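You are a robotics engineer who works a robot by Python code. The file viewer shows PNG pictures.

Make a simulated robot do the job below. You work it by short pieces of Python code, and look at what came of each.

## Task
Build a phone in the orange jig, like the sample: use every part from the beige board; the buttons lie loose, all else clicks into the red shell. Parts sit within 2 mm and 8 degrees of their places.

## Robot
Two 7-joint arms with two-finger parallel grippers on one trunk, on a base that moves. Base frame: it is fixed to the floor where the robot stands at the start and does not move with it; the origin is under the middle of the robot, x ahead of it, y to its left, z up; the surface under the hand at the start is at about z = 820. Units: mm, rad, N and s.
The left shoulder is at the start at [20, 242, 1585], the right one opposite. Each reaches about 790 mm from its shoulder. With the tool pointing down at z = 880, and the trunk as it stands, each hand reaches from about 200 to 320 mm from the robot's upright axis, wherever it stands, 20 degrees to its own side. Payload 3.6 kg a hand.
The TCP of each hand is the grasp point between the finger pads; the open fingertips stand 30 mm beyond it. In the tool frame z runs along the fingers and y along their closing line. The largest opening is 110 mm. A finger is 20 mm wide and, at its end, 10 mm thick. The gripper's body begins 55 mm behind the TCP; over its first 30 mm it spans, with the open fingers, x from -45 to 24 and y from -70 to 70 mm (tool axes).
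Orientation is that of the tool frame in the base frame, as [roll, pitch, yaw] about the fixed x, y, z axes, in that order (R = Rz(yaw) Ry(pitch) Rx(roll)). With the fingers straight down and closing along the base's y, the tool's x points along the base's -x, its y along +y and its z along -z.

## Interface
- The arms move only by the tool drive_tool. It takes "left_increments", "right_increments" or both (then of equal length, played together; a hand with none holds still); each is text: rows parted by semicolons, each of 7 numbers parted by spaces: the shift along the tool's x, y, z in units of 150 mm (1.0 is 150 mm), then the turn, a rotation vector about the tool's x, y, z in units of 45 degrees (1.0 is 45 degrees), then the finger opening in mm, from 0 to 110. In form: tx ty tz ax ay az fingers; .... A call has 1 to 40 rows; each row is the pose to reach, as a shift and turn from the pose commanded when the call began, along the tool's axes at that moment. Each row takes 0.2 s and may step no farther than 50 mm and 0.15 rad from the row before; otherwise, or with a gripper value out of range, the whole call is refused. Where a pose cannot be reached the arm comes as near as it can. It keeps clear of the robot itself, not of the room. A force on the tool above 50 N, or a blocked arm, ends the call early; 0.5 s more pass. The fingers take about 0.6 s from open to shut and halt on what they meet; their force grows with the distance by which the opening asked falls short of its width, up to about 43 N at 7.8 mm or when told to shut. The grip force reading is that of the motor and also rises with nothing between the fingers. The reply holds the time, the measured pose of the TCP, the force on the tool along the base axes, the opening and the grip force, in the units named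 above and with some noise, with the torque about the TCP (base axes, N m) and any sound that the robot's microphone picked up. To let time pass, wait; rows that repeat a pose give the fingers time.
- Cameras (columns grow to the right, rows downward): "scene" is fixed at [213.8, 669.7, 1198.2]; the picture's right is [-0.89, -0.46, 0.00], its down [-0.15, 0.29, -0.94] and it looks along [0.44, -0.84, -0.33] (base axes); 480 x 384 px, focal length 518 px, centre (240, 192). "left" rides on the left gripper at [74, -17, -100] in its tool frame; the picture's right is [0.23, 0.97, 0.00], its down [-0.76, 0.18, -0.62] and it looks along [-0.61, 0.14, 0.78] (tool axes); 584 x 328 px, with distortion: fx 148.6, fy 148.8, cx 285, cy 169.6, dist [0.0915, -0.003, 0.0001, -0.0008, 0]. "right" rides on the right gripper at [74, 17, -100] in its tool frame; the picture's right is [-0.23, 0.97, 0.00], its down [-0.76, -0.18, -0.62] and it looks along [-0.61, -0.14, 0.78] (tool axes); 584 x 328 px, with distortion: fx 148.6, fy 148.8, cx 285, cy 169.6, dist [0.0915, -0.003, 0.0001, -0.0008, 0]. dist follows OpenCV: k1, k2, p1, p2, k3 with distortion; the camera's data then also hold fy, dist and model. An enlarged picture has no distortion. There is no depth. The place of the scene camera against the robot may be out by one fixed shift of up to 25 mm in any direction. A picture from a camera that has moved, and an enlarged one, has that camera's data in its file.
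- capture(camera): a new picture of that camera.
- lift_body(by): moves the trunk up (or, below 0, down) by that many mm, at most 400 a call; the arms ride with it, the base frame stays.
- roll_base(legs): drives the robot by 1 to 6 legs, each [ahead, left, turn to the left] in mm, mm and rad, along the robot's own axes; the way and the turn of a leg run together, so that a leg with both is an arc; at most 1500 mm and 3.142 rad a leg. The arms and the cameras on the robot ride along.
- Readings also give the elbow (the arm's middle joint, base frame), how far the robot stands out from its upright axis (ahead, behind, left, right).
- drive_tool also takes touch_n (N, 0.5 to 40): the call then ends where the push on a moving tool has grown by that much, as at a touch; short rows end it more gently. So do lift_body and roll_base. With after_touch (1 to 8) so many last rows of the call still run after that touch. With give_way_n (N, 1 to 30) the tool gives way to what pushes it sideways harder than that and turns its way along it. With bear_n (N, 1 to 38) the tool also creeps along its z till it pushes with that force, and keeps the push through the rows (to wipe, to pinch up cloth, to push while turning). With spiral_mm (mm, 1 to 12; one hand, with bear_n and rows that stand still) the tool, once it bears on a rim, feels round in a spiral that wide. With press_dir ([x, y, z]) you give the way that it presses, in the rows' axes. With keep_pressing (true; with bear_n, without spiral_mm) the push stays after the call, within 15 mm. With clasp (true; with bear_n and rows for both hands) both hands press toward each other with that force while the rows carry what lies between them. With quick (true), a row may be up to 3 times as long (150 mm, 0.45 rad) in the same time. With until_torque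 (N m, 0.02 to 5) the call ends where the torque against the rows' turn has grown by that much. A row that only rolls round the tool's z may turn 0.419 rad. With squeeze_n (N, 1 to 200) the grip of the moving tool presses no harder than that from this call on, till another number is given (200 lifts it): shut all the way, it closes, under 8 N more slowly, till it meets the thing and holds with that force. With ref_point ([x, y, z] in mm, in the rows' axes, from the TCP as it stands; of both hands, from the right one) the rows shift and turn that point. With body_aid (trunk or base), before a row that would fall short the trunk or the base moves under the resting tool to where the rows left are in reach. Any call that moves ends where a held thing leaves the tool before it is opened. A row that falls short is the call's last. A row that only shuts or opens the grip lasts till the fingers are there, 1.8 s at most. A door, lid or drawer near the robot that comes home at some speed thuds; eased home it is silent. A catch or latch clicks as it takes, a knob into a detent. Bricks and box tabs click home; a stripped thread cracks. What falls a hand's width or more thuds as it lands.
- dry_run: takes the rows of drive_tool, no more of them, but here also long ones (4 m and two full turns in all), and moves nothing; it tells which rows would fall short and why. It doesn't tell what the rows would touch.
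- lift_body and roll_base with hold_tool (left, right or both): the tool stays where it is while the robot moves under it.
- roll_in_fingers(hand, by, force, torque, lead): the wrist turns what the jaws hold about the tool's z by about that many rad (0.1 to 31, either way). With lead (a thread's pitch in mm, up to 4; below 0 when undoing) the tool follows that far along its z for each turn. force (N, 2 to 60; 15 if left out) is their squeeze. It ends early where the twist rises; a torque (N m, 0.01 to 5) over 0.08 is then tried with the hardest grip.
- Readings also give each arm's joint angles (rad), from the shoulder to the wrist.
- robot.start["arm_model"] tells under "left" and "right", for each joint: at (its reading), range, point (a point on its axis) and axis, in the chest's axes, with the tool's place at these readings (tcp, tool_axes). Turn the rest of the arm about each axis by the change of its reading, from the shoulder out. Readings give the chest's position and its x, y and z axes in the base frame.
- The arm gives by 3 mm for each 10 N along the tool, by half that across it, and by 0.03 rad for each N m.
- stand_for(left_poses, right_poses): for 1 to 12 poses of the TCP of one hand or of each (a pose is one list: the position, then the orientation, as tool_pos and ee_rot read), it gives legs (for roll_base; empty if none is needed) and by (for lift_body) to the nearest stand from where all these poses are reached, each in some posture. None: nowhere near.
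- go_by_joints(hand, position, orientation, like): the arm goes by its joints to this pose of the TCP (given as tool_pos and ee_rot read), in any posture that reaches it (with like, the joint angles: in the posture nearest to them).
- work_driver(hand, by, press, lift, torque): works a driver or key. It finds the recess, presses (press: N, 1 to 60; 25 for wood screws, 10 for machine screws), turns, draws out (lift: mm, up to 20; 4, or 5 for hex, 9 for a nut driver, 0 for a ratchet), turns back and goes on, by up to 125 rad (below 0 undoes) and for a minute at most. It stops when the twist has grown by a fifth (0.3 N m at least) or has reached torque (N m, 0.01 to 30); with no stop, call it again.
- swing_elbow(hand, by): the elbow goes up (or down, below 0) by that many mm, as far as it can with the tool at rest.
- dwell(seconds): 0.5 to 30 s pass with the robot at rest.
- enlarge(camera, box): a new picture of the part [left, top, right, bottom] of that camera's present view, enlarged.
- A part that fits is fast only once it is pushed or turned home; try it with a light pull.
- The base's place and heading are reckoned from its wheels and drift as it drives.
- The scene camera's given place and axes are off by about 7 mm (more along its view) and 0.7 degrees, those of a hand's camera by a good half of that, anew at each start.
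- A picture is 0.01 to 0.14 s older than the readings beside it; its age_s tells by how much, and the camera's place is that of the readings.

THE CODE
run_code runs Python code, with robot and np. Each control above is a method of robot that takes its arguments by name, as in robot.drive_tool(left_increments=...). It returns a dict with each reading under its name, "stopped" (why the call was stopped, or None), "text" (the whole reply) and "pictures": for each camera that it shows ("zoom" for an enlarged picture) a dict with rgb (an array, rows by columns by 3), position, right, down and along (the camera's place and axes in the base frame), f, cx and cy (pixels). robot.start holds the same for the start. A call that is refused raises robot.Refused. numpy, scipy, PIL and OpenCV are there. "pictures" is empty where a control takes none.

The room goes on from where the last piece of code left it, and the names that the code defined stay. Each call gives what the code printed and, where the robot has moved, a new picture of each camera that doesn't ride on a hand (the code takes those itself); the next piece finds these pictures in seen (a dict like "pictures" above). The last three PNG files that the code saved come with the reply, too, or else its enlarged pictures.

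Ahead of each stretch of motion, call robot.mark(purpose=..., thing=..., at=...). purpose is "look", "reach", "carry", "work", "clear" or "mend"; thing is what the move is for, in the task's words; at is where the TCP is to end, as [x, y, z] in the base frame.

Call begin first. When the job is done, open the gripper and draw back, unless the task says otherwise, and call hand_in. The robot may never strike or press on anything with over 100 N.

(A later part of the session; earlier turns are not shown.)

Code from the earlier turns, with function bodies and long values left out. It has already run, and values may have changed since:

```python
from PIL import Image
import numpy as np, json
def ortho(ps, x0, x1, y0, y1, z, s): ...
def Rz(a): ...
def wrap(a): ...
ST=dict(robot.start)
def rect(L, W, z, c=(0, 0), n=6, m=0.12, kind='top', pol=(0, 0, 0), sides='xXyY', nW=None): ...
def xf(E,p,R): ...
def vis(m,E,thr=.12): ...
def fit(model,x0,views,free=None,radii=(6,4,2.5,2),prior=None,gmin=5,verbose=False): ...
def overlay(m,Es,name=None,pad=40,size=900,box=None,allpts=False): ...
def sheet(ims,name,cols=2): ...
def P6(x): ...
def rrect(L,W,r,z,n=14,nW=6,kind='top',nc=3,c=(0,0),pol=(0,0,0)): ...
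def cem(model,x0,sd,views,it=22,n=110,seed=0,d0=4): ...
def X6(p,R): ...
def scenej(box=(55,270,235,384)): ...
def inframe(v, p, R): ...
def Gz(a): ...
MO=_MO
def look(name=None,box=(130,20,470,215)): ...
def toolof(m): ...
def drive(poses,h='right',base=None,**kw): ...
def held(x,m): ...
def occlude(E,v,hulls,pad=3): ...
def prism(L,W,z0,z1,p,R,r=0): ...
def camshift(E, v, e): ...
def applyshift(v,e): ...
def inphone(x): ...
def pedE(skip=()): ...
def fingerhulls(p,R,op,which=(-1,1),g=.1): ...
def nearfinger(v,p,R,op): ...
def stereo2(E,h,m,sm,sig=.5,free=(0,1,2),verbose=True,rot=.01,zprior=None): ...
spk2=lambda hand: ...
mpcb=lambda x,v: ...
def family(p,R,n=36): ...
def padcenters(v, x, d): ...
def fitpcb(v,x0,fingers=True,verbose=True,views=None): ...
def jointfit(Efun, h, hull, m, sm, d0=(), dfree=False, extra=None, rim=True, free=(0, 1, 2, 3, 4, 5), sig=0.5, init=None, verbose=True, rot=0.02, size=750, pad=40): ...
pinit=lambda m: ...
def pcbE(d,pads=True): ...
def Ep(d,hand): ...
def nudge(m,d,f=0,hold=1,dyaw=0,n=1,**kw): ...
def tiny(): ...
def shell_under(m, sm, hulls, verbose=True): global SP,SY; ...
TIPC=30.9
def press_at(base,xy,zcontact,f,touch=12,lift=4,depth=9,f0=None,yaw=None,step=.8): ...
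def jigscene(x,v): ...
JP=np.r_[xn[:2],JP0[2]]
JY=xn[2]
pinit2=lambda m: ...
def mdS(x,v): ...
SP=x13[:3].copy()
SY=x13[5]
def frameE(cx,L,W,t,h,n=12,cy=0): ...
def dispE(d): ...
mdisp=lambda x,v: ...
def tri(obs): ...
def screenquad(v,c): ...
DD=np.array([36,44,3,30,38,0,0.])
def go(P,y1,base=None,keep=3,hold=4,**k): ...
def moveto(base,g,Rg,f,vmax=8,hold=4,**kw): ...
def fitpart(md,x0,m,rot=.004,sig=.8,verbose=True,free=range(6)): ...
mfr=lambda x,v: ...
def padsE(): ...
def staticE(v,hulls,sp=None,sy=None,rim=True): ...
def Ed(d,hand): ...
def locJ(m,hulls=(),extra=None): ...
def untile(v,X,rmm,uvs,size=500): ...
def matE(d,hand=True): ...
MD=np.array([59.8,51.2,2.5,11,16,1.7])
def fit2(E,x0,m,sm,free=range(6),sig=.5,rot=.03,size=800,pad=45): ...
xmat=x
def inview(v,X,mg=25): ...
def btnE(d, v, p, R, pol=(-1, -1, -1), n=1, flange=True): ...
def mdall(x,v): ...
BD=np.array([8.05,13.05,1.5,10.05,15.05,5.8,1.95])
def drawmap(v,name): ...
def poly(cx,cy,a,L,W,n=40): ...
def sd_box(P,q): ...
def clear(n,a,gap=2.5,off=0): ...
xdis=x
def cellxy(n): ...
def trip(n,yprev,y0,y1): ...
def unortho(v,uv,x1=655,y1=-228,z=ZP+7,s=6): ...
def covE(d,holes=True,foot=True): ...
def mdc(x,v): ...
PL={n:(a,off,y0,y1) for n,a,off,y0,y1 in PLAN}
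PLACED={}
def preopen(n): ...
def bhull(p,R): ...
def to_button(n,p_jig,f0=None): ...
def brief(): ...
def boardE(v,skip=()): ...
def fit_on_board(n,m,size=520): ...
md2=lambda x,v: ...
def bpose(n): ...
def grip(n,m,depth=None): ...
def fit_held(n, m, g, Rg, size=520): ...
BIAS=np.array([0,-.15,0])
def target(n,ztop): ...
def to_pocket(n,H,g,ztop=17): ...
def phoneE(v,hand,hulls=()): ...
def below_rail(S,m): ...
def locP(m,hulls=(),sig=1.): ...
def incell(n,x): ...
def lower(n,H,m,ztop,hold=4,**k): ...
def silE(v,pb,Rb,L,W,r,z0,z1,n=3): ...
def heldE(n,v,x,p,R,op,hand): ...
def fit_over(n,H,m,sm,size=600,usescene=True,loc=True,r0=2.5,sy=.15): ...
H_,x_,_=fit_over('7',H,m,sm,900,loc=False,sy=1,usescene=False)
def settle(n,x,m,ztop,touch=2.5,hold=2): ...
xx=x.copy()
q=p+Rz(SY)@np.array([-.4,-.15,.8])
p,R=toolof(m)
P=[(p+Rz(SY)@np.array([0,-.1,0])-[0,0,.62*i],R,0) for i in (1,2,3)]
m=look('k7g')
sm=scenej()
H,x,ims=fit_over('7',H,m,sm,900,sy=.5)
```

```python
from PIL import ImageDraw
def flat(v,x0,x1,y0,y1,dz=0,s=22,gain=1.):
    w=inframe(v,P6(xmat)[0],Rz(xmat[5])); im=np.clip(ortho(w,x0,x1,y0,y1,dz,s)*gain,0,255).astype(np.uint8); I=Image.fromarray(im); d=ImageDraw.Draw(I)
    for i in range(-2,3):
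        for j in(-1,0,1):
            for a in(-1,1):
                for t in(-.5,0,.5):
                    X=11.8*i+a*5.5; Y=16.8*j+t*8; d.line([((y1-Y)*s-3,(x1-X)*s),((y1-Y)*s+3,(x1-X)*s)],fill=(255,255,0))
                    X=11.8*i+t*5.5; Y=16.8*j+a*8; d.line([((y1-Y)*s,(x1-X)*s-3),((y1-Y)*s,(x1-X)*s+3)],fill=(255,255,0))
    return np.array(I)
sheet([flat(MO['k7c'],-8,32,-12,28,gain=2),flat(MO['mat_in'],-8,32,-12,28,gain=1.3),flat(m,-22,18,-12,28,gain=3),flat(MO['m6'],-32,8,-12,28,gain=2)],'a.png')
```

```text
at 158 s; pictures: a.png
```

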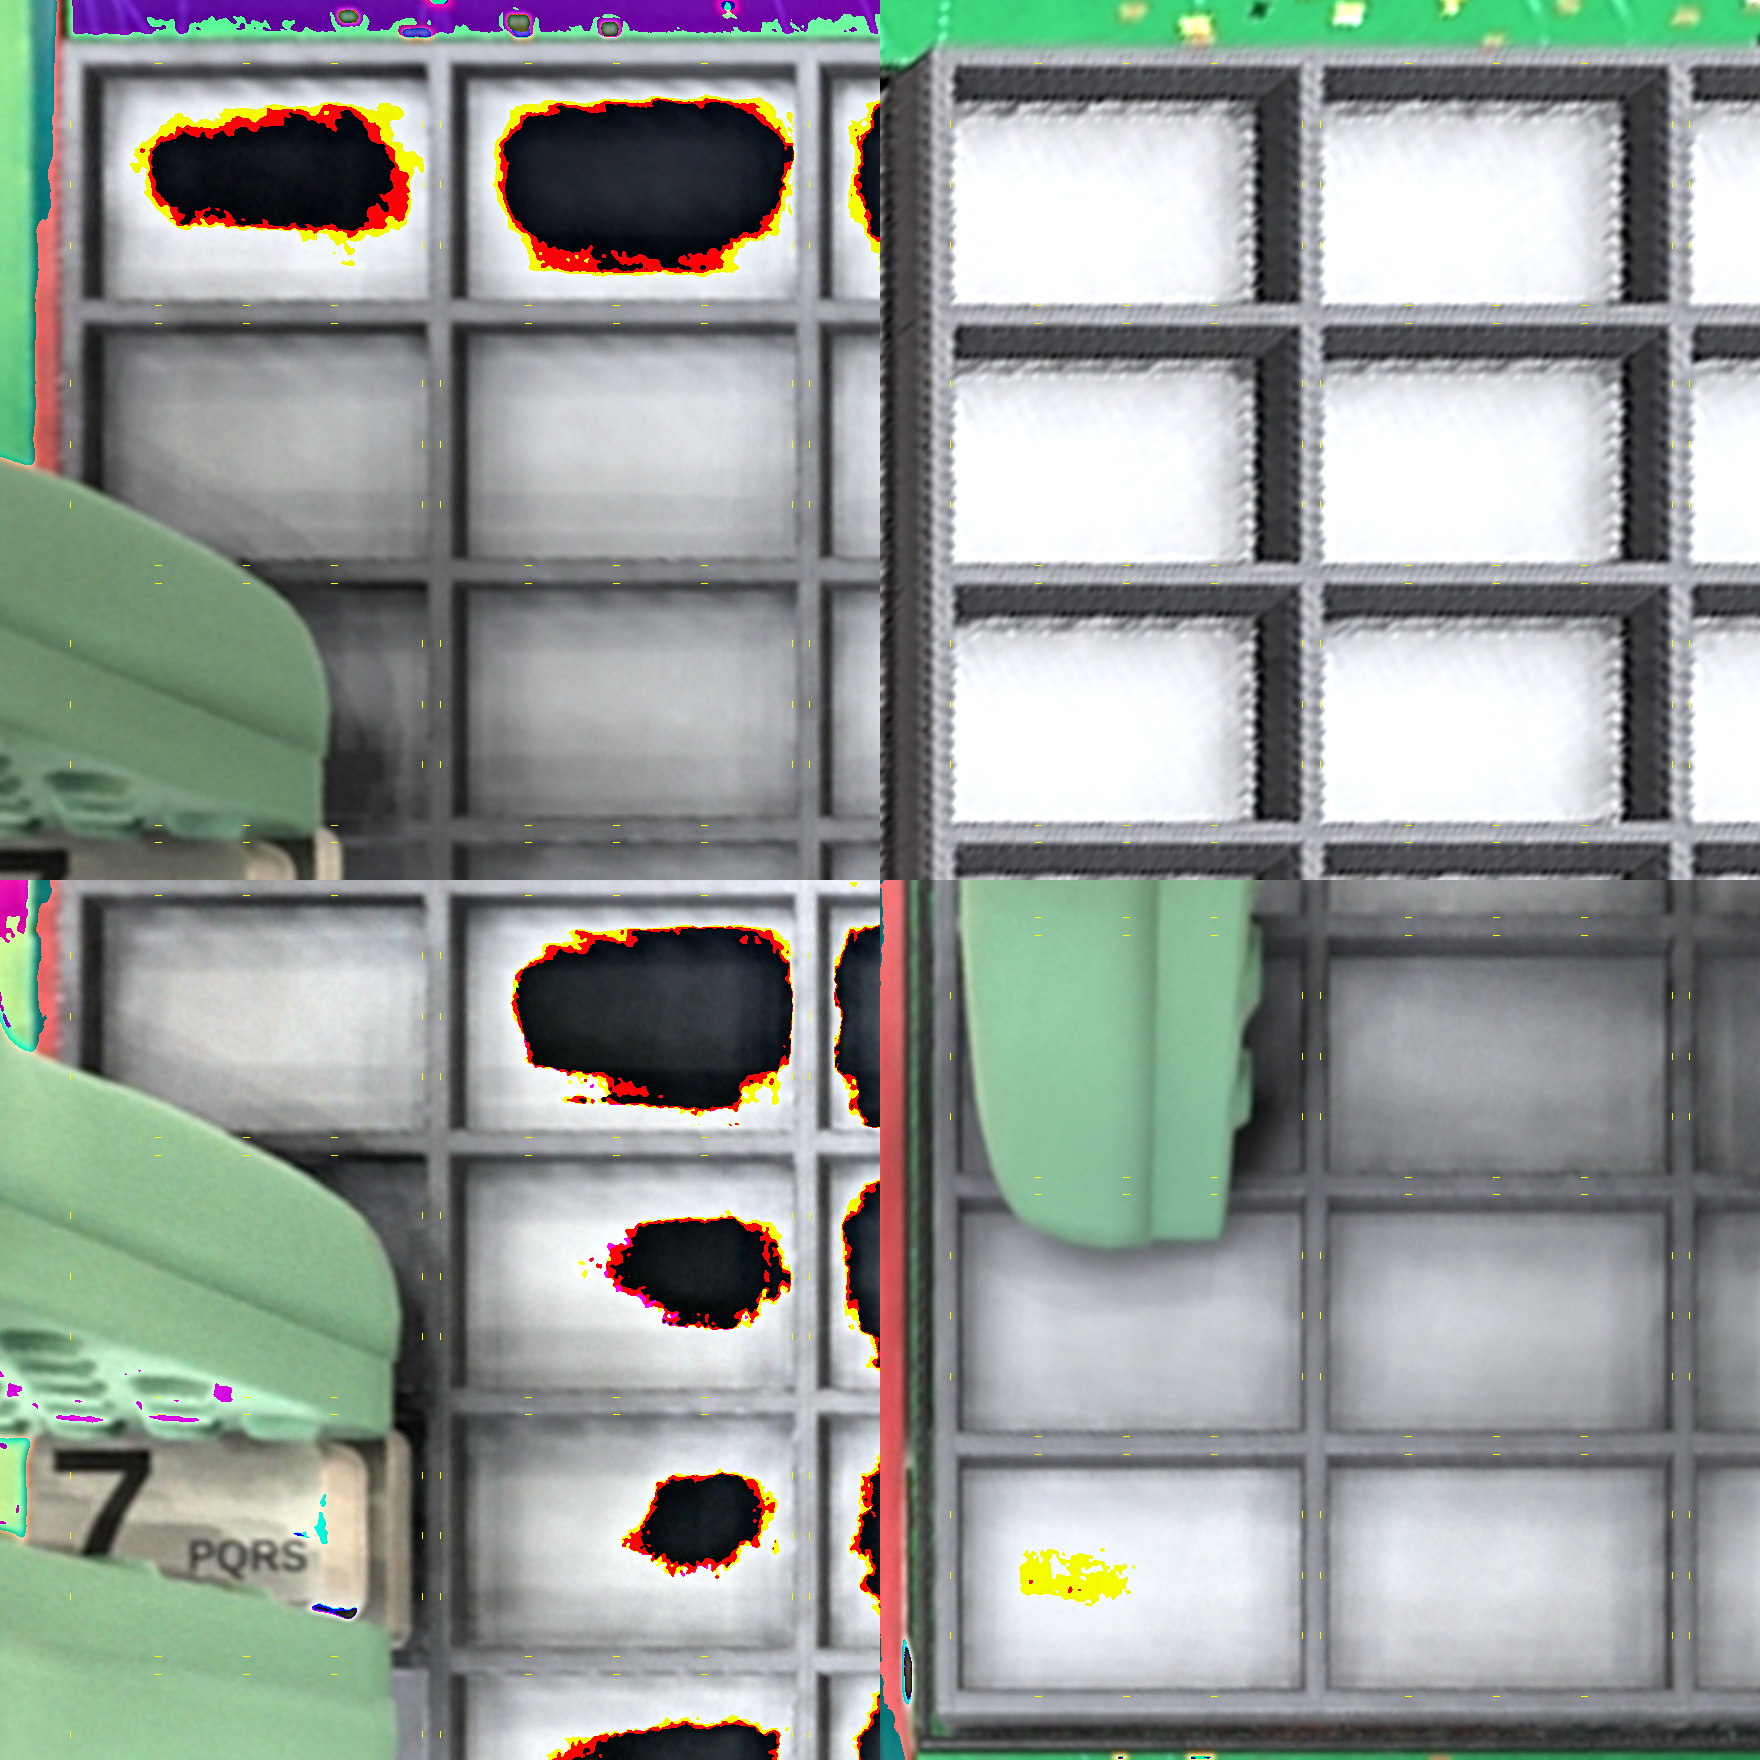

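```python
def flat(v,x0,x1,y0,y1,dz=0,s=22,gain=1.):
    w=inframe(v,P6(xmat)[0],Rz(xmat[5])); im=np.clip(ortho(w,x0,x1,y0,y1,dz,s)*float(gain),0,255).astype(np.uint8); I=Image.fromarray(im); d=ImageDraw.Draw(I)
    for i in range(-2,3):
        for j in(-1,0,1):
            for a in(-1,1):
                for t in(-.5,0,.5):
                    X=11.8*i+a*5.5; Y=16.8*j+t*8; d.line([((y1-Y)*s-3,(x1-X)*s),((y1-Y)*s+3,(x1-X)*s)],fill=(255,255,0))
                    X=11.8*i+t*5.5; Y=16.8*j+a*8; d.line([((y1-Y)*s,(x1-X)*s-3),((y1-Y)*s,(x1-X)*s+3)],fill=(255,255,0))
    return np.array(I)
def matE(d,hand=True):
    L,W,H,l,w,hh=d; E=[rect(L,W,0,n=14,m=1.5,kind='sil'),rect(L,W,-H,n=12,m=1.5,kind='foot')]
    for i in range(-2,3):
        for j in(-1,0,1):
            c=(11.8*i,16.8*j)
            E.append(rect(l,w,0,c,n=2,nW=3,m=2.5,kind='infoot',pol=(1,1,1)))
            if not hand: E.append(rect(l,w,0,c,n=1,nW=2,m=4.,kind='foot',pol=(-1,-1,-1)))
            E.append(rect(l,w,-hh,c,n=2,nW=3,m=3.,kind='infoot',pol=(-1,-1,-1)))
    return np.vstack(E)
NO=len(rect(1,1,0,n=14))+len(rect(1,1,0,n=12)); print(NO)
VH=[MO[k] for k in('k7c','k7d','k7f')]; V=VH+[MO['mat_in']]
def mdm(y,v):
    hand=v is not MO['mat_in']; hl=[]
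    if hand: p,R=toolof(v); hl=fingerhulls(p,R,v['op'],g=-.6)+[bhull(p+R@H[0],R@H[1])]
    return occlude(xf(matE(np.r_[MD[:5],y[6]],hand)[NO:],*P6(y)),v,hl)
y0=np.r_[xmat[:6],1.7]; y0[1]-=.35; y0[2]-=.25
y,info=fit(mdm,y0,V,free=[0,1,2,5,6],radii=(2,1.5,1.5)); print(inphone(y),y[6],info)
xmat_old=xmat.copy(); xmat=y[:6].copy(); MD[5]=y[6]
print(incell('7',x))
sheet([flat(MO['k7c'],-8,32,-12,28,gain=1.8),flat(MO['mat_in'],-8,32,-12,28,gain=1.2),flat(m,-22,18,-12,28,gain=2),flat(MO['m6'],-32,8,-12,28,gain=1.8)],'a.png')
```

```text
104
(array([-26.67,   0.07,   2.84]), array([0.  , 0.  , 0.05])) 1.765950985371141 {'n': [108, 105, 106, 190], 'med': 0.2212441101281451, 'inl': 0.9842829076620825, 'sd': array([0.01, 0.01, 0.02, 0.  , 0.02])}
(array([-0.25,  0.59,  8.63]), array([-1.21, -0.15, -0.17]))
at 158 s; pictures: a.png
```

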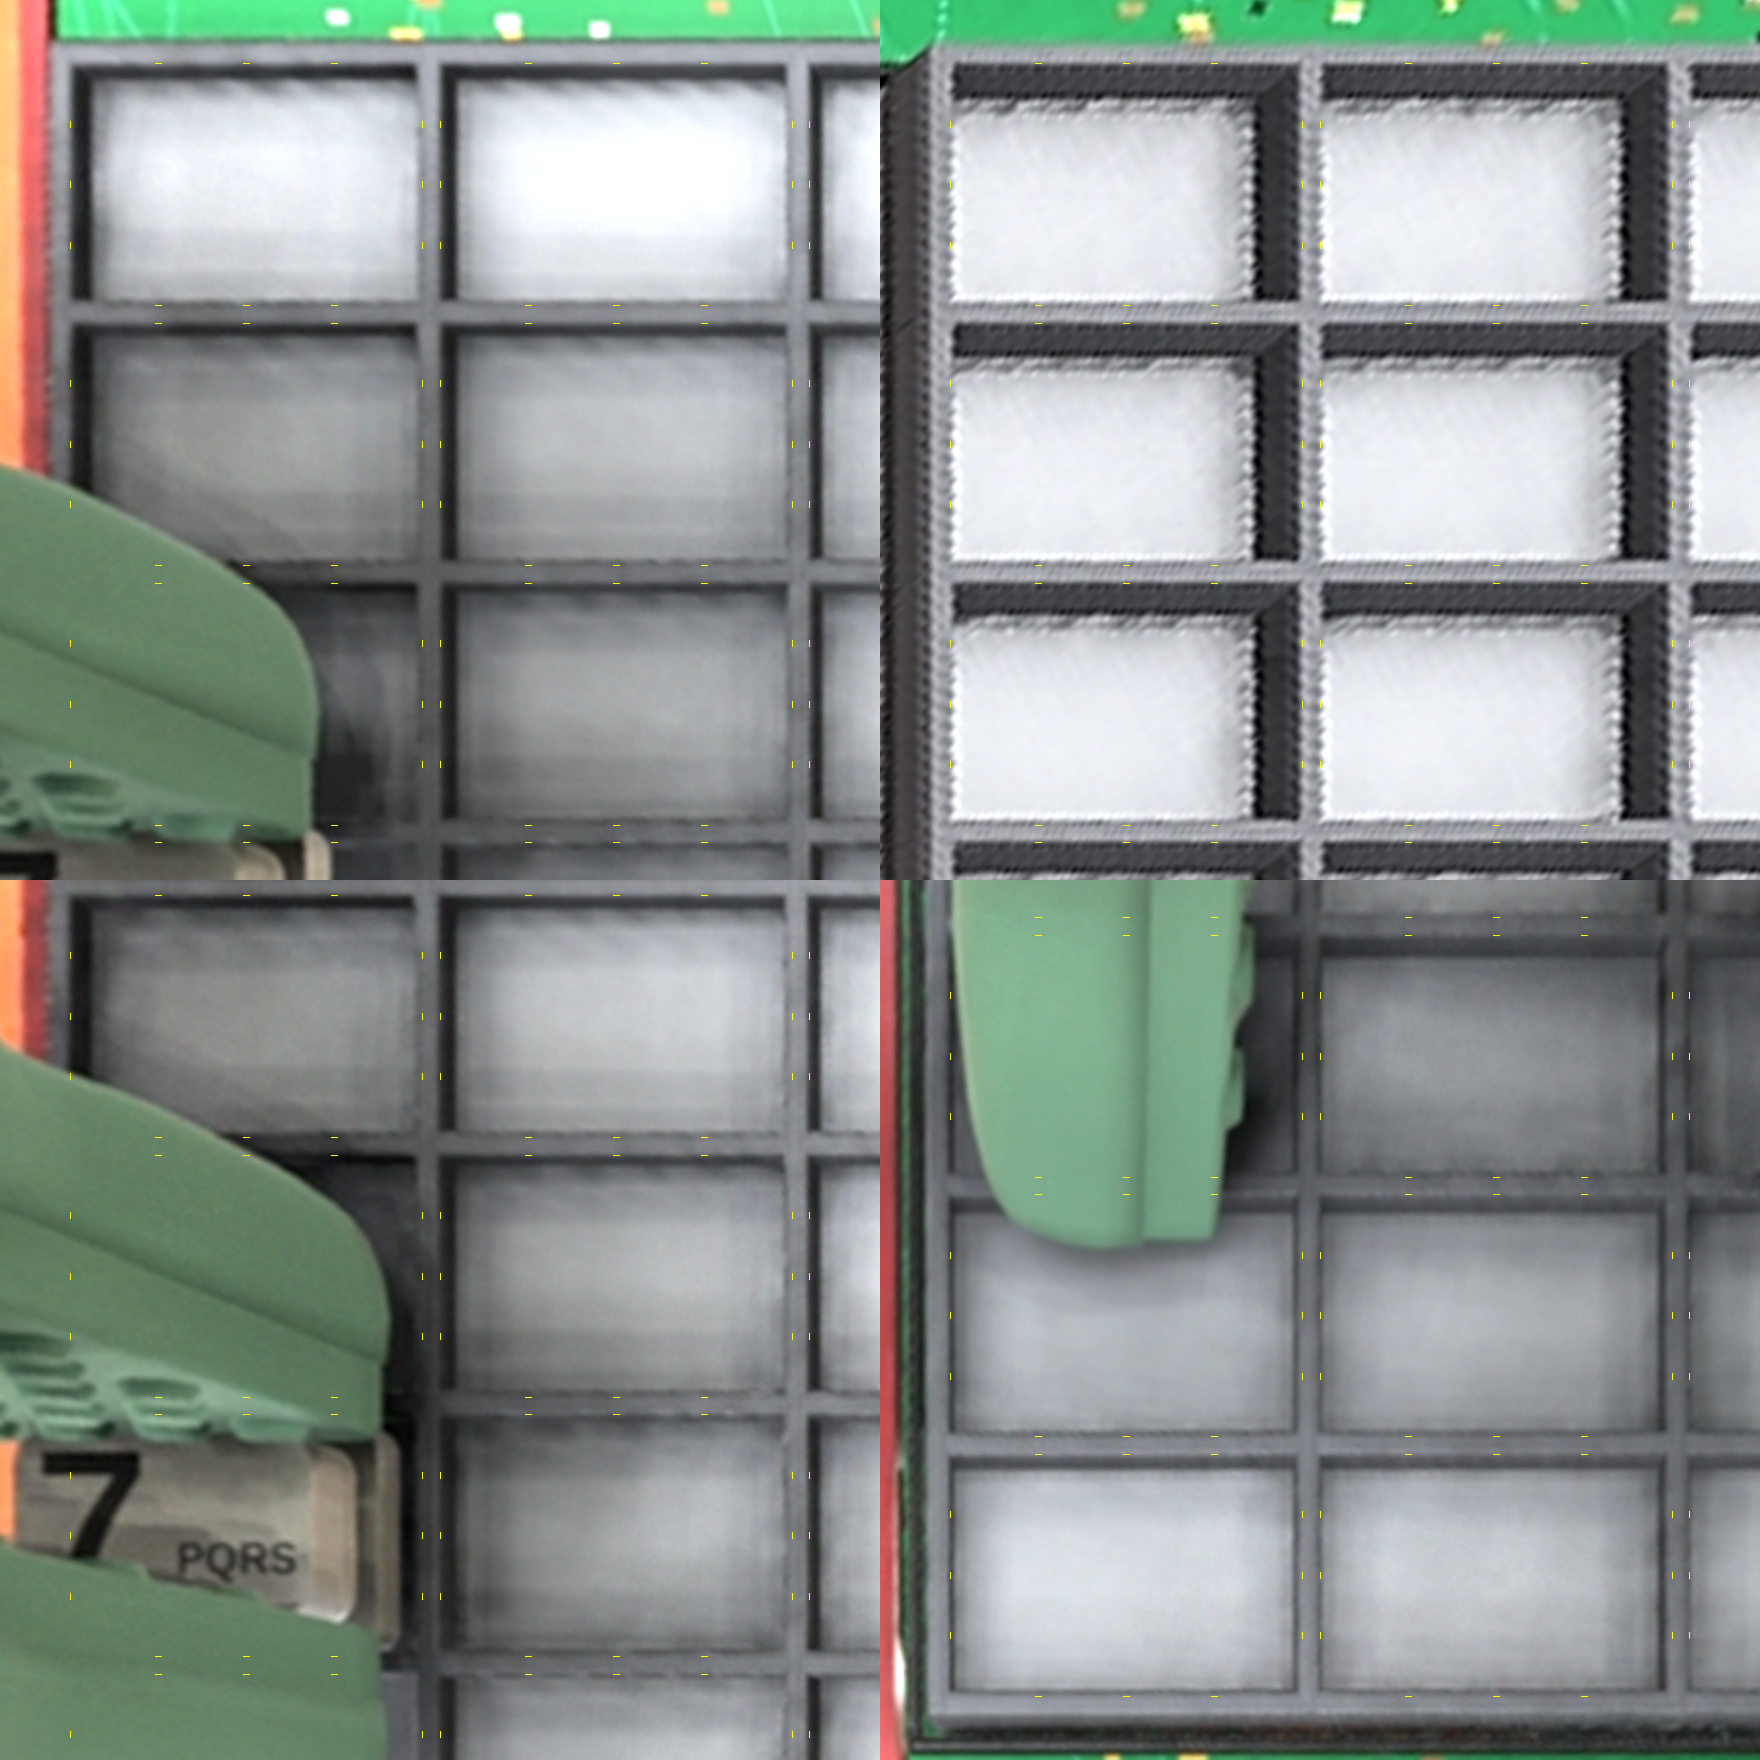

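```python
MD=np.array([60,51.4,2.5,10.8,15.8,1.77])
y,info=fit(mdm,np.r_[xmat,1.77],V,free=[0,1,2,5,6],radii=(2,1.5,1.5)); print(inphone(y),y[6],info['med'])
xmat=y[:6].copy(); MD[5]=y[6]; ZMAT=xmat[2]-SP[2]; ZSEAT=ZMAT-MD[5]+BD[5]; BIAS=np.zeros(3); print(ZMAT,ZSEAT)
def phoneE(v,hand,hulls=(),jig=True):
    hs={k:bhull(*P6(x)) for k,x in PLACED.items()}; hulls=list(hulls); pm,Rm=P6(xmat); al=hulls+list(hs.values())
    E=[occlude(xf(matE(MD,hand)[NO:],pm,Rm),v,al),occlude(xf(Ed(DD,True)[48:104],*P6(xdis)),v,al)]
    if jig: E.append(staticE(v,al+[prism(60,51.5,-3,0,pm,Rm)]))
    for k,x in PLACED.items(): E.append(occlude(btnE(BD,v,*P6(x),(0,0,0),flange=False),v,hulls))
    return np.vstack(E)
def locP(m,hulls=(),sig=1.):
    m['mask']=None; tot=np.zeros(6)
    for stage in(0,1):
        p,R=toolof(m); S=below_rail(phoneE(m,True,list(hulls)+fingerhulls(p,R,m['op'],g=-.6),jig=stage==0),m); S=S[vis(m,S)[0]]
        ms=lambda e,v: camshift(S,v,e)
        if stage==0:
            e=cem(ms,np.zeros(6),[sig,sig,sig,0,0,0],[m],it=10,n=60,d0=5)
            e,i0=fit(ms,e,[m],radii=(4,3,2,1.5),gmin=3,prior=lambda e:np.r_[e[:3]/2,e[3:]/.003]); m['E']=S
        else:
            e,i0=fit(ms,np.zeros(6),[m],radii=(3,2,1.5),gmin=3,prior=lambda e:np.r_[e[:3]/.3,e[3:]/.0005]); i0['e2']=e[:3]
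        applyshift(m,e); tot+=e
    return tot,i0
def fit_over(n,H,m,sm,size=600,usescene=True,loc=True,r0=2.5,sy=.3):
    p,R=toolof(m)
    if loc: e,i0=locP(m,[bhull(p+R@H[0],R@H[1])])
    p,R=toolof(m); op=m['op']; sm['mask']=None
    x0=X6(p+R@H[0],R@Gz(np.radians(PL[n][0])).T); V=[m,sm] if usescene else [m]
    md=lambda x,v: heldE(n,v,x,p,R,op,v is m)
    x,info=fit(md,x0,V,radii=(r0,2,1.5,1.5),gmin=3,prior=lambda x:np.r_[wrap(x[3:5]-x0[3:5])/.01,wrap(x[5]-x0[5])/.005,(x[:3]-x0[:3])/1.5,((R.T@(x[:3]-p))[1]+.2)/sy])
    h=held(x,m); d,an=incell(n,x)
    print(n,'cam %s (%s) %s %.2f'%(e[:3],i0['e2'],i0['n'],i0['med']) if loc else '','\n  in cell',d,an,info['n'],'%.2f %.2f'%(info['med'],info['inl']),'sd',info['sd'][:3],'| in tool',h[0],'tips z %.2f'%(p[2]-TIPC-SP[2]))
    cellE=xf(rect(MD[3],MD[4],0,n=5,nW=8,m=.05),cellxy(n),Rz(xmat[5]))
    return h,x,[np.clip(overlay(v,[md(x,v),cellE],size=size,pad=25)*1.6,0,255).astype(np.uint8) for v in(m,sm)]
H,x,ims=fit_over('7',H,m,sm,900)
d,an=incell('7',x); p,R=toolof(m); q=p+Rz(SY)@np.array([-d[0],-d[1],.5])
drive([(q,R,0)]*7,base=(p,R)); brief()
m=look('k7h'); sm=scenej(); H,x,ims=fit_over('7',H,m,sm,900)
sheet(ims,'a.png')
```

```text
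(array([-26.6 ,   0.13,   2.89]), array([0.  , 0.  , 0.07])) 1.7187588472222515 0.15861701391261177
2.8875964376665024 6.9688375904442506
7 cam [ 0.09 -0.22  0.02] ([ 0.   -0.06  0.06]) [162] 0.17 
  in cell [-0.27  0.47  8.57] [-0.93  0.07 -0.14] [33, 21] 0.14 0.98 sd [0.06 0.02 0.05] | in tool [ 2.22 -0.29 26.72] tips z 4.39
t 159.5 pos [529.1, 266.1, 889.3] F [-0.1, 0.6, -1.2] open 7.0 gf 21.8 q7 [1.484, -1.497, 0.696]  
7 cam [ 0.27 -0.53 -0.19] ([-0.   -0.07  0.07]) [161] 0.19 
  in cell [ 0.24 -0.12  9.09] [-0.13  0.11 -0.12] [36, 21] 0.23 1.00 sd [0.06 0.02 0.04] | in tool [ 2.17 -0.27 26.83] tips z 5.03
at 160 s; pictures: scene, a.png
```

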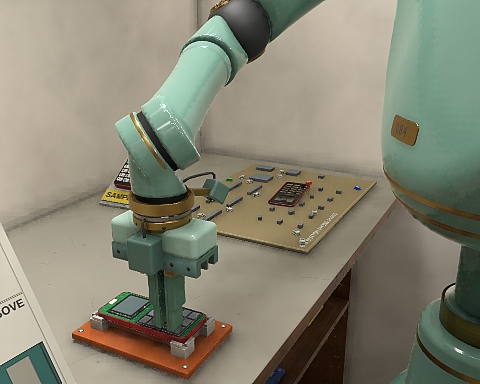

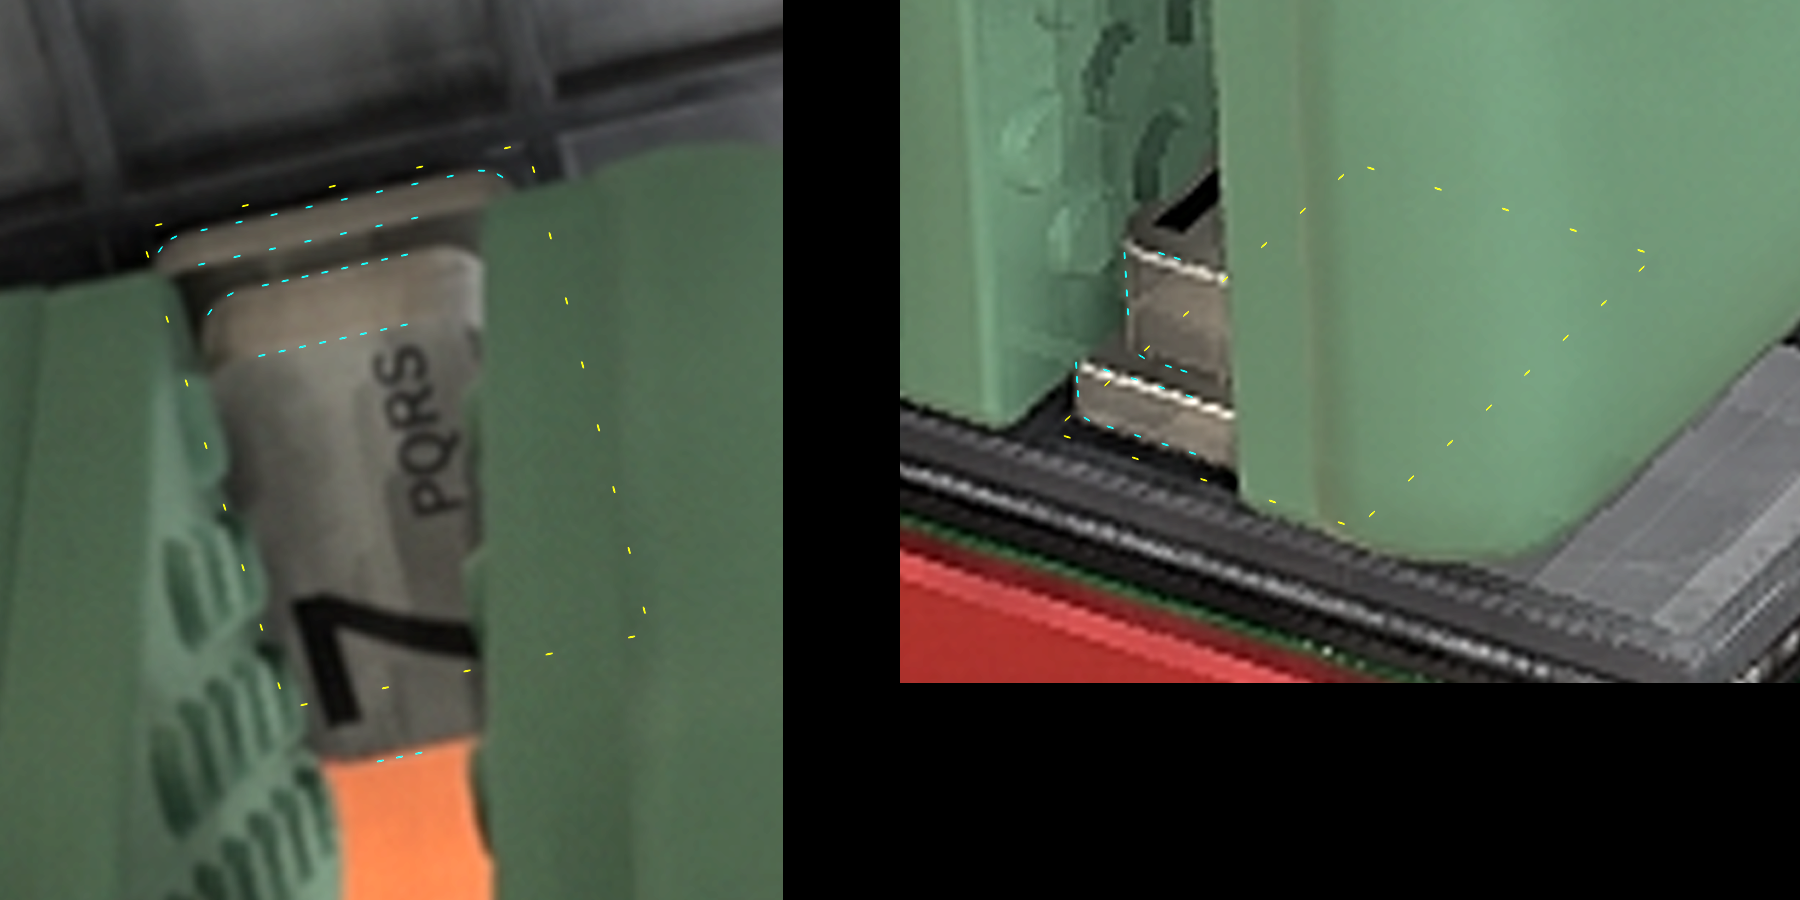

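```python
p,R=toolof(m); P=[(p+Rz(SY)@np.array([-.18,.03,0])-[0,0,.55*i],R,0) for i in (1,2,3)]
drive(P+[P[-1]]*3,base=(p,R),touch_n=2.5); brief()
m=look('k7i'); sm=scenej(); H,x,ims=fit_over('7',H,m,sm,900)
sheet(ims,'a.png')
```

```text
t 160.9 pos [528.5, 265.3, 887.7] F [-0.5, 1.1, 0.0] open 7.0 gf 22.3 q7 [1.48, -1.496, 0.696]  
7 cam [1.06 0.14 0.35] ([-0.24  0.02 -0.06]) [157] 0.23 
  in cell [-0.44 -0.35  7.89] [-0.18  0.31 -0.04] [21, 21] 0.25 1.00 sd [0.07 0.05 0.08] | in tool [ 2.13 -0.2  26.96] tips z 3.95
at 161 s; pictures: scene, a.png
```

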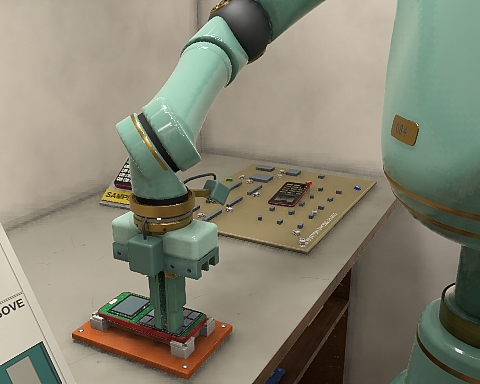

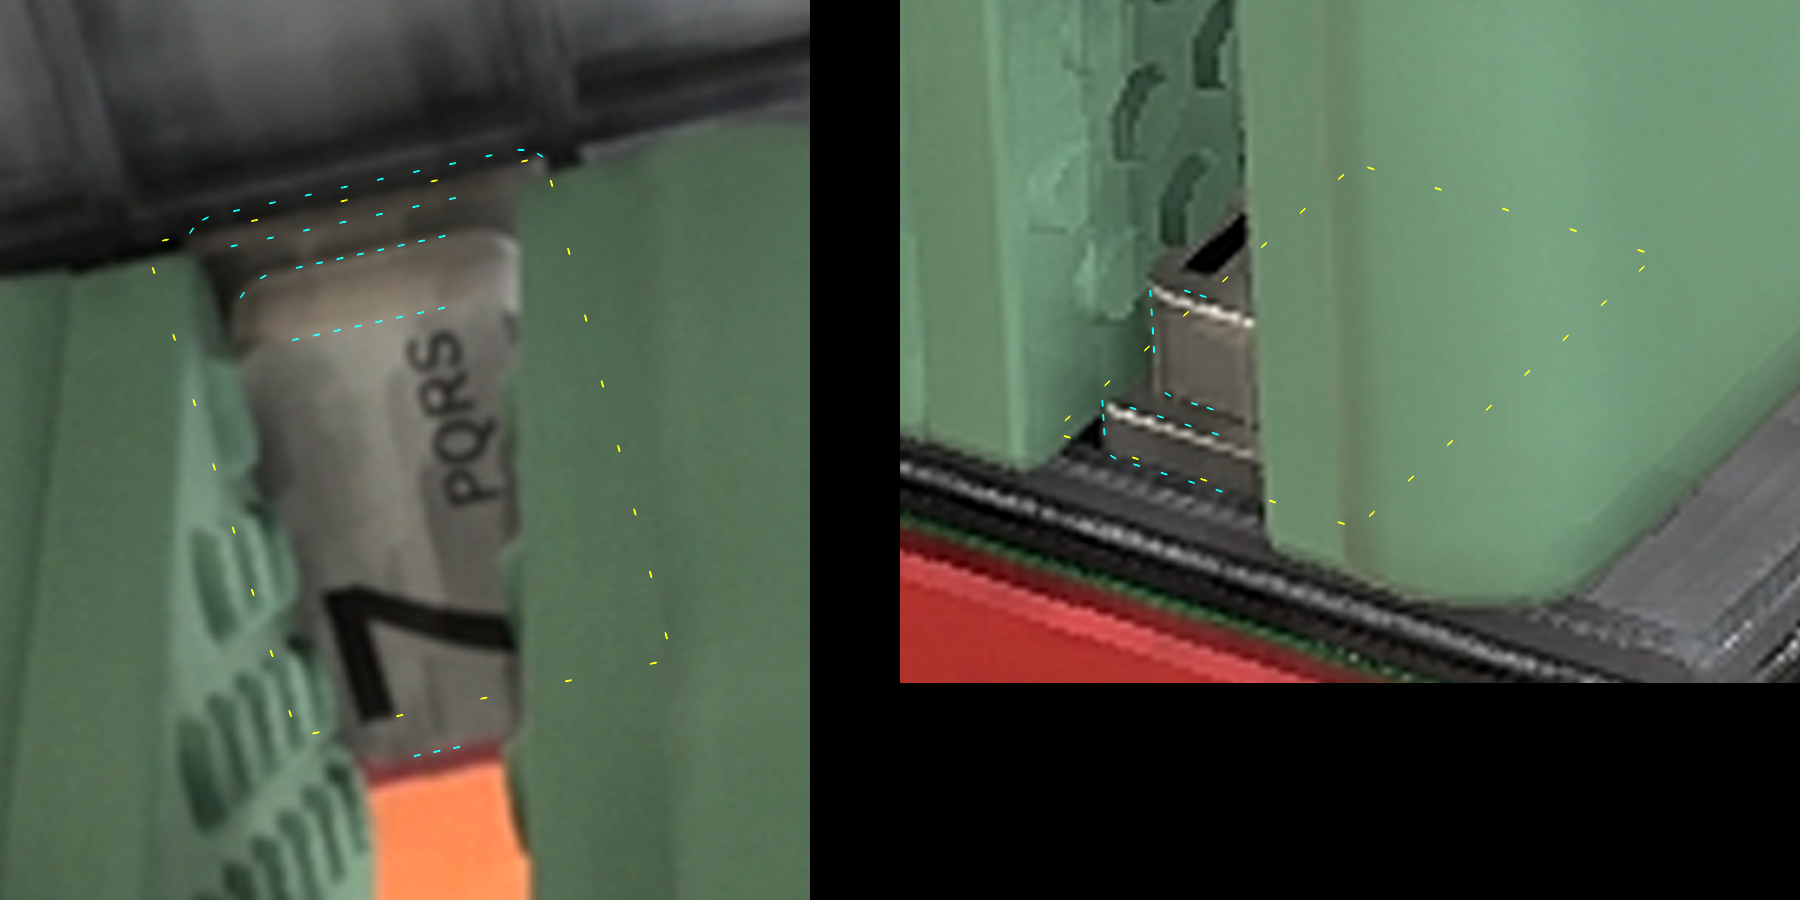

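```python
p,R=toolof(m); q=p+Rz(SY)@np.array([.25,.28,-.55])
drive([(q,R,0)]*5,base=(p,R)); brief()
m=look('k7j'); sm=scenej(); H,x,ims=fit_over('7',H,m,sm,700); pA=toolof(m)[0]
drive([(q,R,13)]*2,base=(q,R)); brief()
def fit_placed(n,m,sm,size=700,x0=None):
    p,R=toolof(m); x0=X6(*target(n,ZSEAT)) if x0 is None else x0; e,i0=locP(m,[bhull(*P6(x0))]); p,R=toolof(m); op=m['op']; sm['mask']=None
    def md(x,v):
        pb,Rb=P6(x); lc,wc,r,Lf,Wf,H_,hf=BD
        E=np.vstack([xf(np.vstack([rrect(lc,wc,r,0,n=8,nW=14,nc=2),rrect(lc,wc,r,-H_+hf,n=8,nW=14,nc=3,kind='foot')]),pb,Rb),silE(v,pb,Rb,lc,wc,r,-H_+hf,0,4)])
        hs=[bhull(*P6(y)) for k,y in PLACED.items() if k!=n and np.linalg.norm(y[:2]-v['position'][:2])<np.linalg.norm(x0[:2]-v['position'][:2])]
        low=E[:,2]<pb[2]-1; E[low]=occlude(E[low],v,hs,pad=1)
        return occlude(E,v,nearfinger(v,p,R,op-1.) if p[2]-TIPC<x0[2] else fingerhulls(p,R,op,g=-.5),pad=2)
    x=cem(md,x0,[.25,.25,0,0,0,.01],[m,sm],it=8,n=40,d0=2.5)
    x,info=fit(md,x,[m,sm],radii=(2.5,2,1.5),gmin=3,prior=lambda x:np.r_[wrap(x[3:5])/.01,wrap(x[5]-x0[5])/.05])
    d,an=incell(n,x); print(n,'placed: in cell',d,an,info['n'],'%.2f %.2f'%(info['med'],info['inl']),'sd',info['sd'][:3])
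    return x,[np.clip(overlay(v,md(x,v),size=size,pad=25)*1.6,0,255).astype(np.uint8) for v in(m,sm)]
m=look('k7k'); sm=scenej(); x,ims2=fit_placed('7',m,sm); print('tool moved',toolof(m)[0]-pA)
sheet(ims+ims2,'a.png')
```

```text
t 162.0 pos [528.9, 265.8, 886.9] F [0.1, 0.1, -0.4] open 7.0 gf 21.4 q7 [1.478, -1.494, 0.693]  
7 cam [ 0.84 -0.15  0.52] ([-0.05 -0.01  0.07]) [162] 0.17 
  in cell [0.31 0.04 7.34] [ 1.57  0.34 -0.31] [36, 19] 0.16 0.98 sd [0.09 0.03 0.06] | in tool [ 2.18 -0.38 26.91] tips z 3.35
t 162.8 pos [528.9, 266.0, 886.8] F [-0.6, -0.5, 1.2] open 12.9 gf 0.1 q7 [1.478, -1.494, 0.691]  
7 placed: in cell [ 0.05 -0.05  6.98] [ 0.16  1.29 -0.34] [61, 27] 0.14 0.97 sd [0.02 0.03 0.05]
tool moved [-0.29  0.35 -0.54]
at 163 s; pictures: scene, a.png
```

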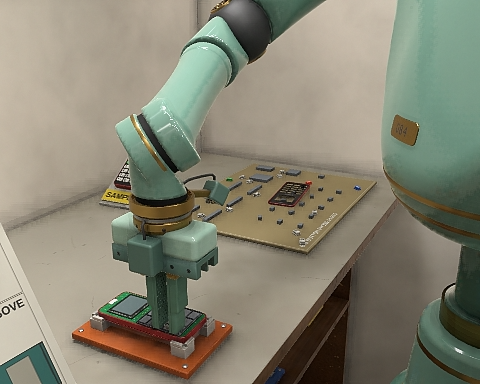

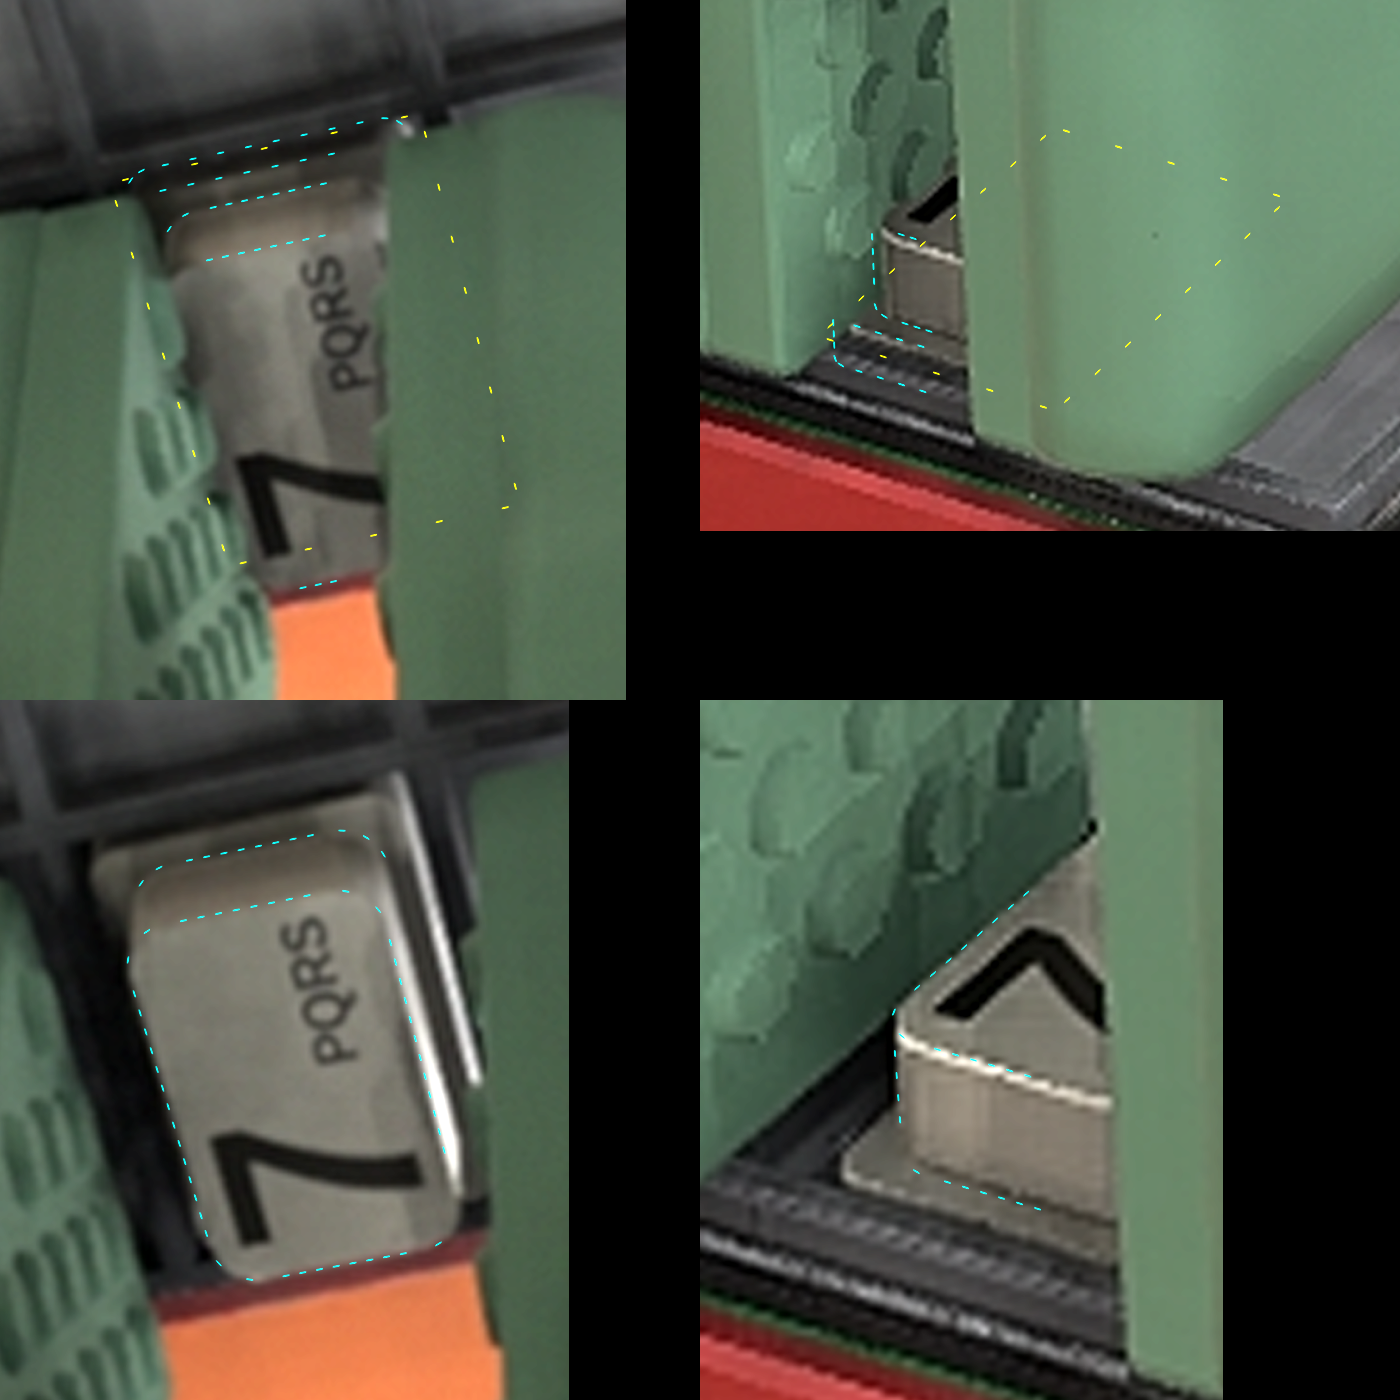

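```python
x[3:5]=0; PLACED['7']=x.copy()
g=to_button('4',toolof(m)[0])
m=look('k4a',box=(60,0,520,215)); im=fit_on_board('4',m,700); print(toolof(m)[0]-g)
def check_scene(names=None,size=900):
    sj=scenej(); sj['mask']=None; out=[]
    for n in (names or PLACED):
        x0=PLACED[n]; md=lambda x,v: btnE(BD,v,x[:3],Rz(x[5]),(0,0,0),n=2,flange=False)
        x,info=fit(md,x0,[sj],free=[0,1,5],radii=(2.5,2,1.5)); d,an=incell(n,x); out.append('%s (%.2f %.2f %.1f) %.2f'%(n,d[0],d[1],an[2],info['med']))
    md=lambda x,v: xf(Ed(DD,True)[48:104],*P6(x)); x2,info=fit(md,xdis,[sj],free=[0,1,5],radii=(2.5,2,1.5))
    print('scene:','; '.join(out),'| display moved',(x2-xdis)[[0,1]],np.degrees(x2[5]-xdis[5]).round(2))
    return overlay(sj,np.vstack([xf(rect(60,51.4,0),*P6(xmat))]+[btnE(BD,sj,*P6(y),flange=False) for y in PLACED.values()]),size=size,pad=25)
sheet([im,check_scene()],'a.png')
```

```text
t 167.7 pos [771.0, -368.7, 870.2] F [-0.2, -0.5, -0.1] open 17.8 gf 0.0 q7 [2.262, -0.761, -2.517]  
4 cam [ 0.22 -0.02  0.35] [20] 0.22 | button moved [-0.15  0.04] -0.2 [50] 0.09 1.00 free z 0.38 | in tool [-4.07 -0.04 38.2 ]
[ 1.04 -0.37  0.28]
scene: 7 (-0.09 -0.03 0.1) 0.33 | display moved [ 0.02 -0.28] 0.09
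at 168 s; pictures: scene, a.png
```

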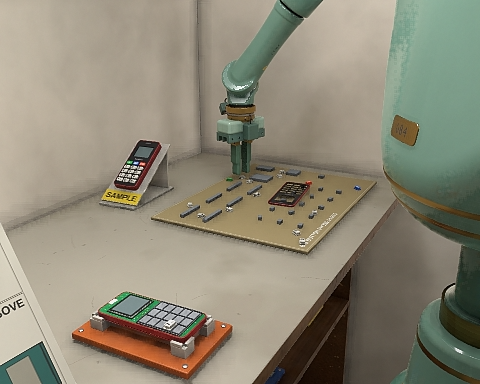

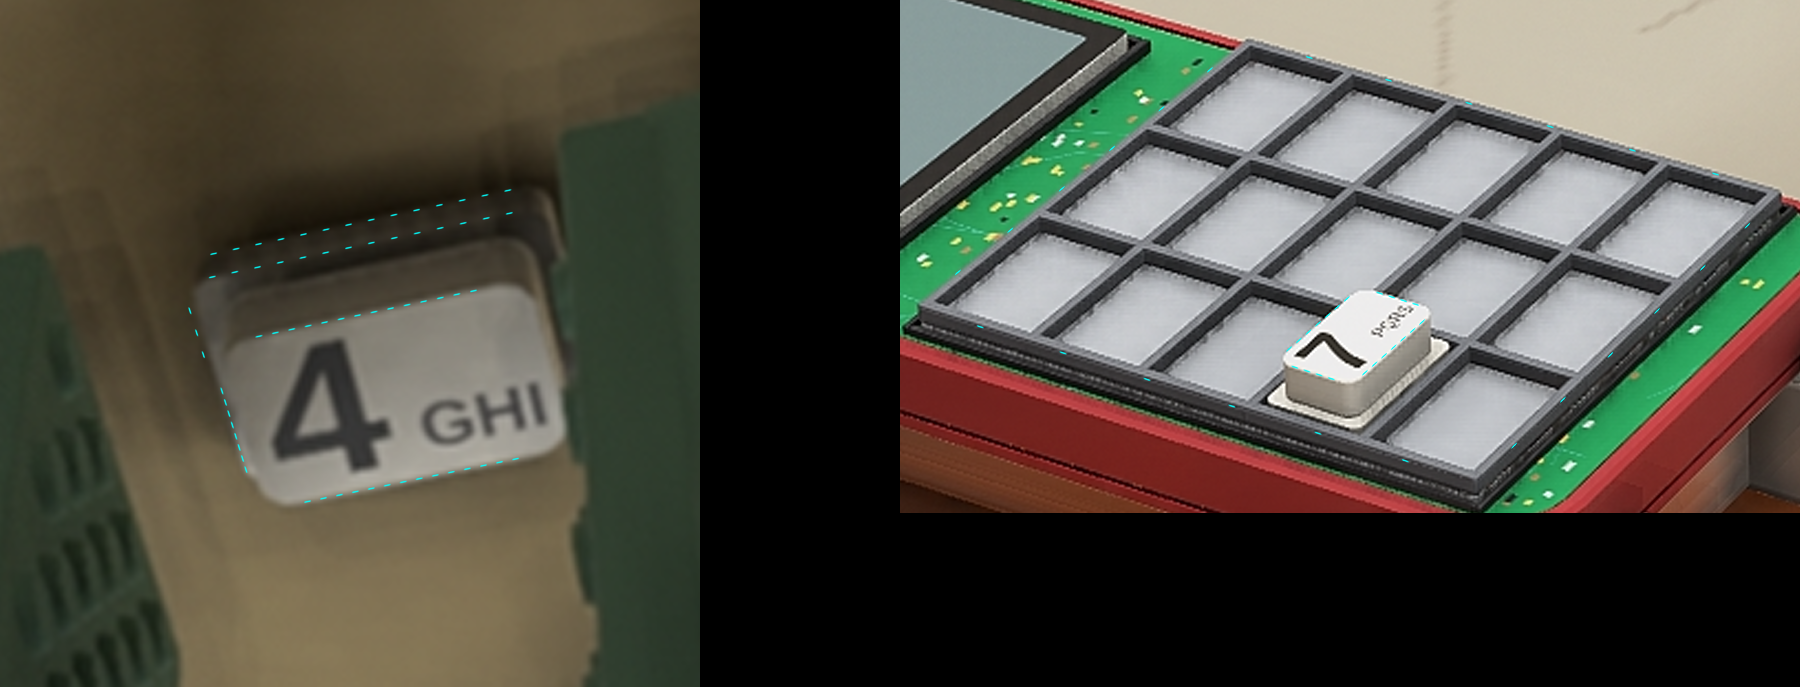

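```python
def phone_shift(sj,hulls=(),placed=True):
    global PLACED
    sj['mask']=None; keep=PLACED
    if not placed: PLACED={}
    hs=[bhull(*P6(x)) for x in PLACED.values()]+list(hulls); PLACED=keep
    E=occlude(np.vstack([xf(matE(MD,False)[NO:],*P6(xmat)),xf(Ed(DD,True)[:104],*P6(xdis))]),sj,hs); E=E[vis(sj,E)[0]]
    md=lambda y,v: xf(xf(E,-SP,np.eye(3)),SP+[y[0],y[1],0],Rz(y[2]))
    y,info=fit(md,np.zeros(3),[sj],radii=(3,2,1.5,1.5))
    xj,i2=fit(lambda x,v: occlude(jigscene(x,v),v,list(hulls)),np.r_[JP[:2],JY],[sj],radii=(3,2,1.5))
    return y,xj-np.r_[JP[:2],JY],info['med']
print(phone_shift(MO['mat_in'],placed=False)); sj=scenej(); print(phone_shift(sj))
md=lambda x,v: xf(Ed(DD,True)[48:104],*P6(x))
for v in(MO['mat_in'],sj): print(fit(md,xdis,[v],free=[0,1,5],radii=(2.5,2,1.5))[0]-xdis)
tiny()
```

```text
(array([ 0.03,  0.01, -0.  ]), array([ 0.04, -0.03,  0.  ]), 0.1162955185692602)
(array([ 0.13, -0.31,  0.  ]), array([ 0.04, -0.04,  0.  ]), 0.11748324080594925)
[-0.08 -0.02  0.    0.    0.    0.  ]
[ 0.02 -0.28  0.    0.    0.    0.  ]
at 168 s; pictures: a.png
```

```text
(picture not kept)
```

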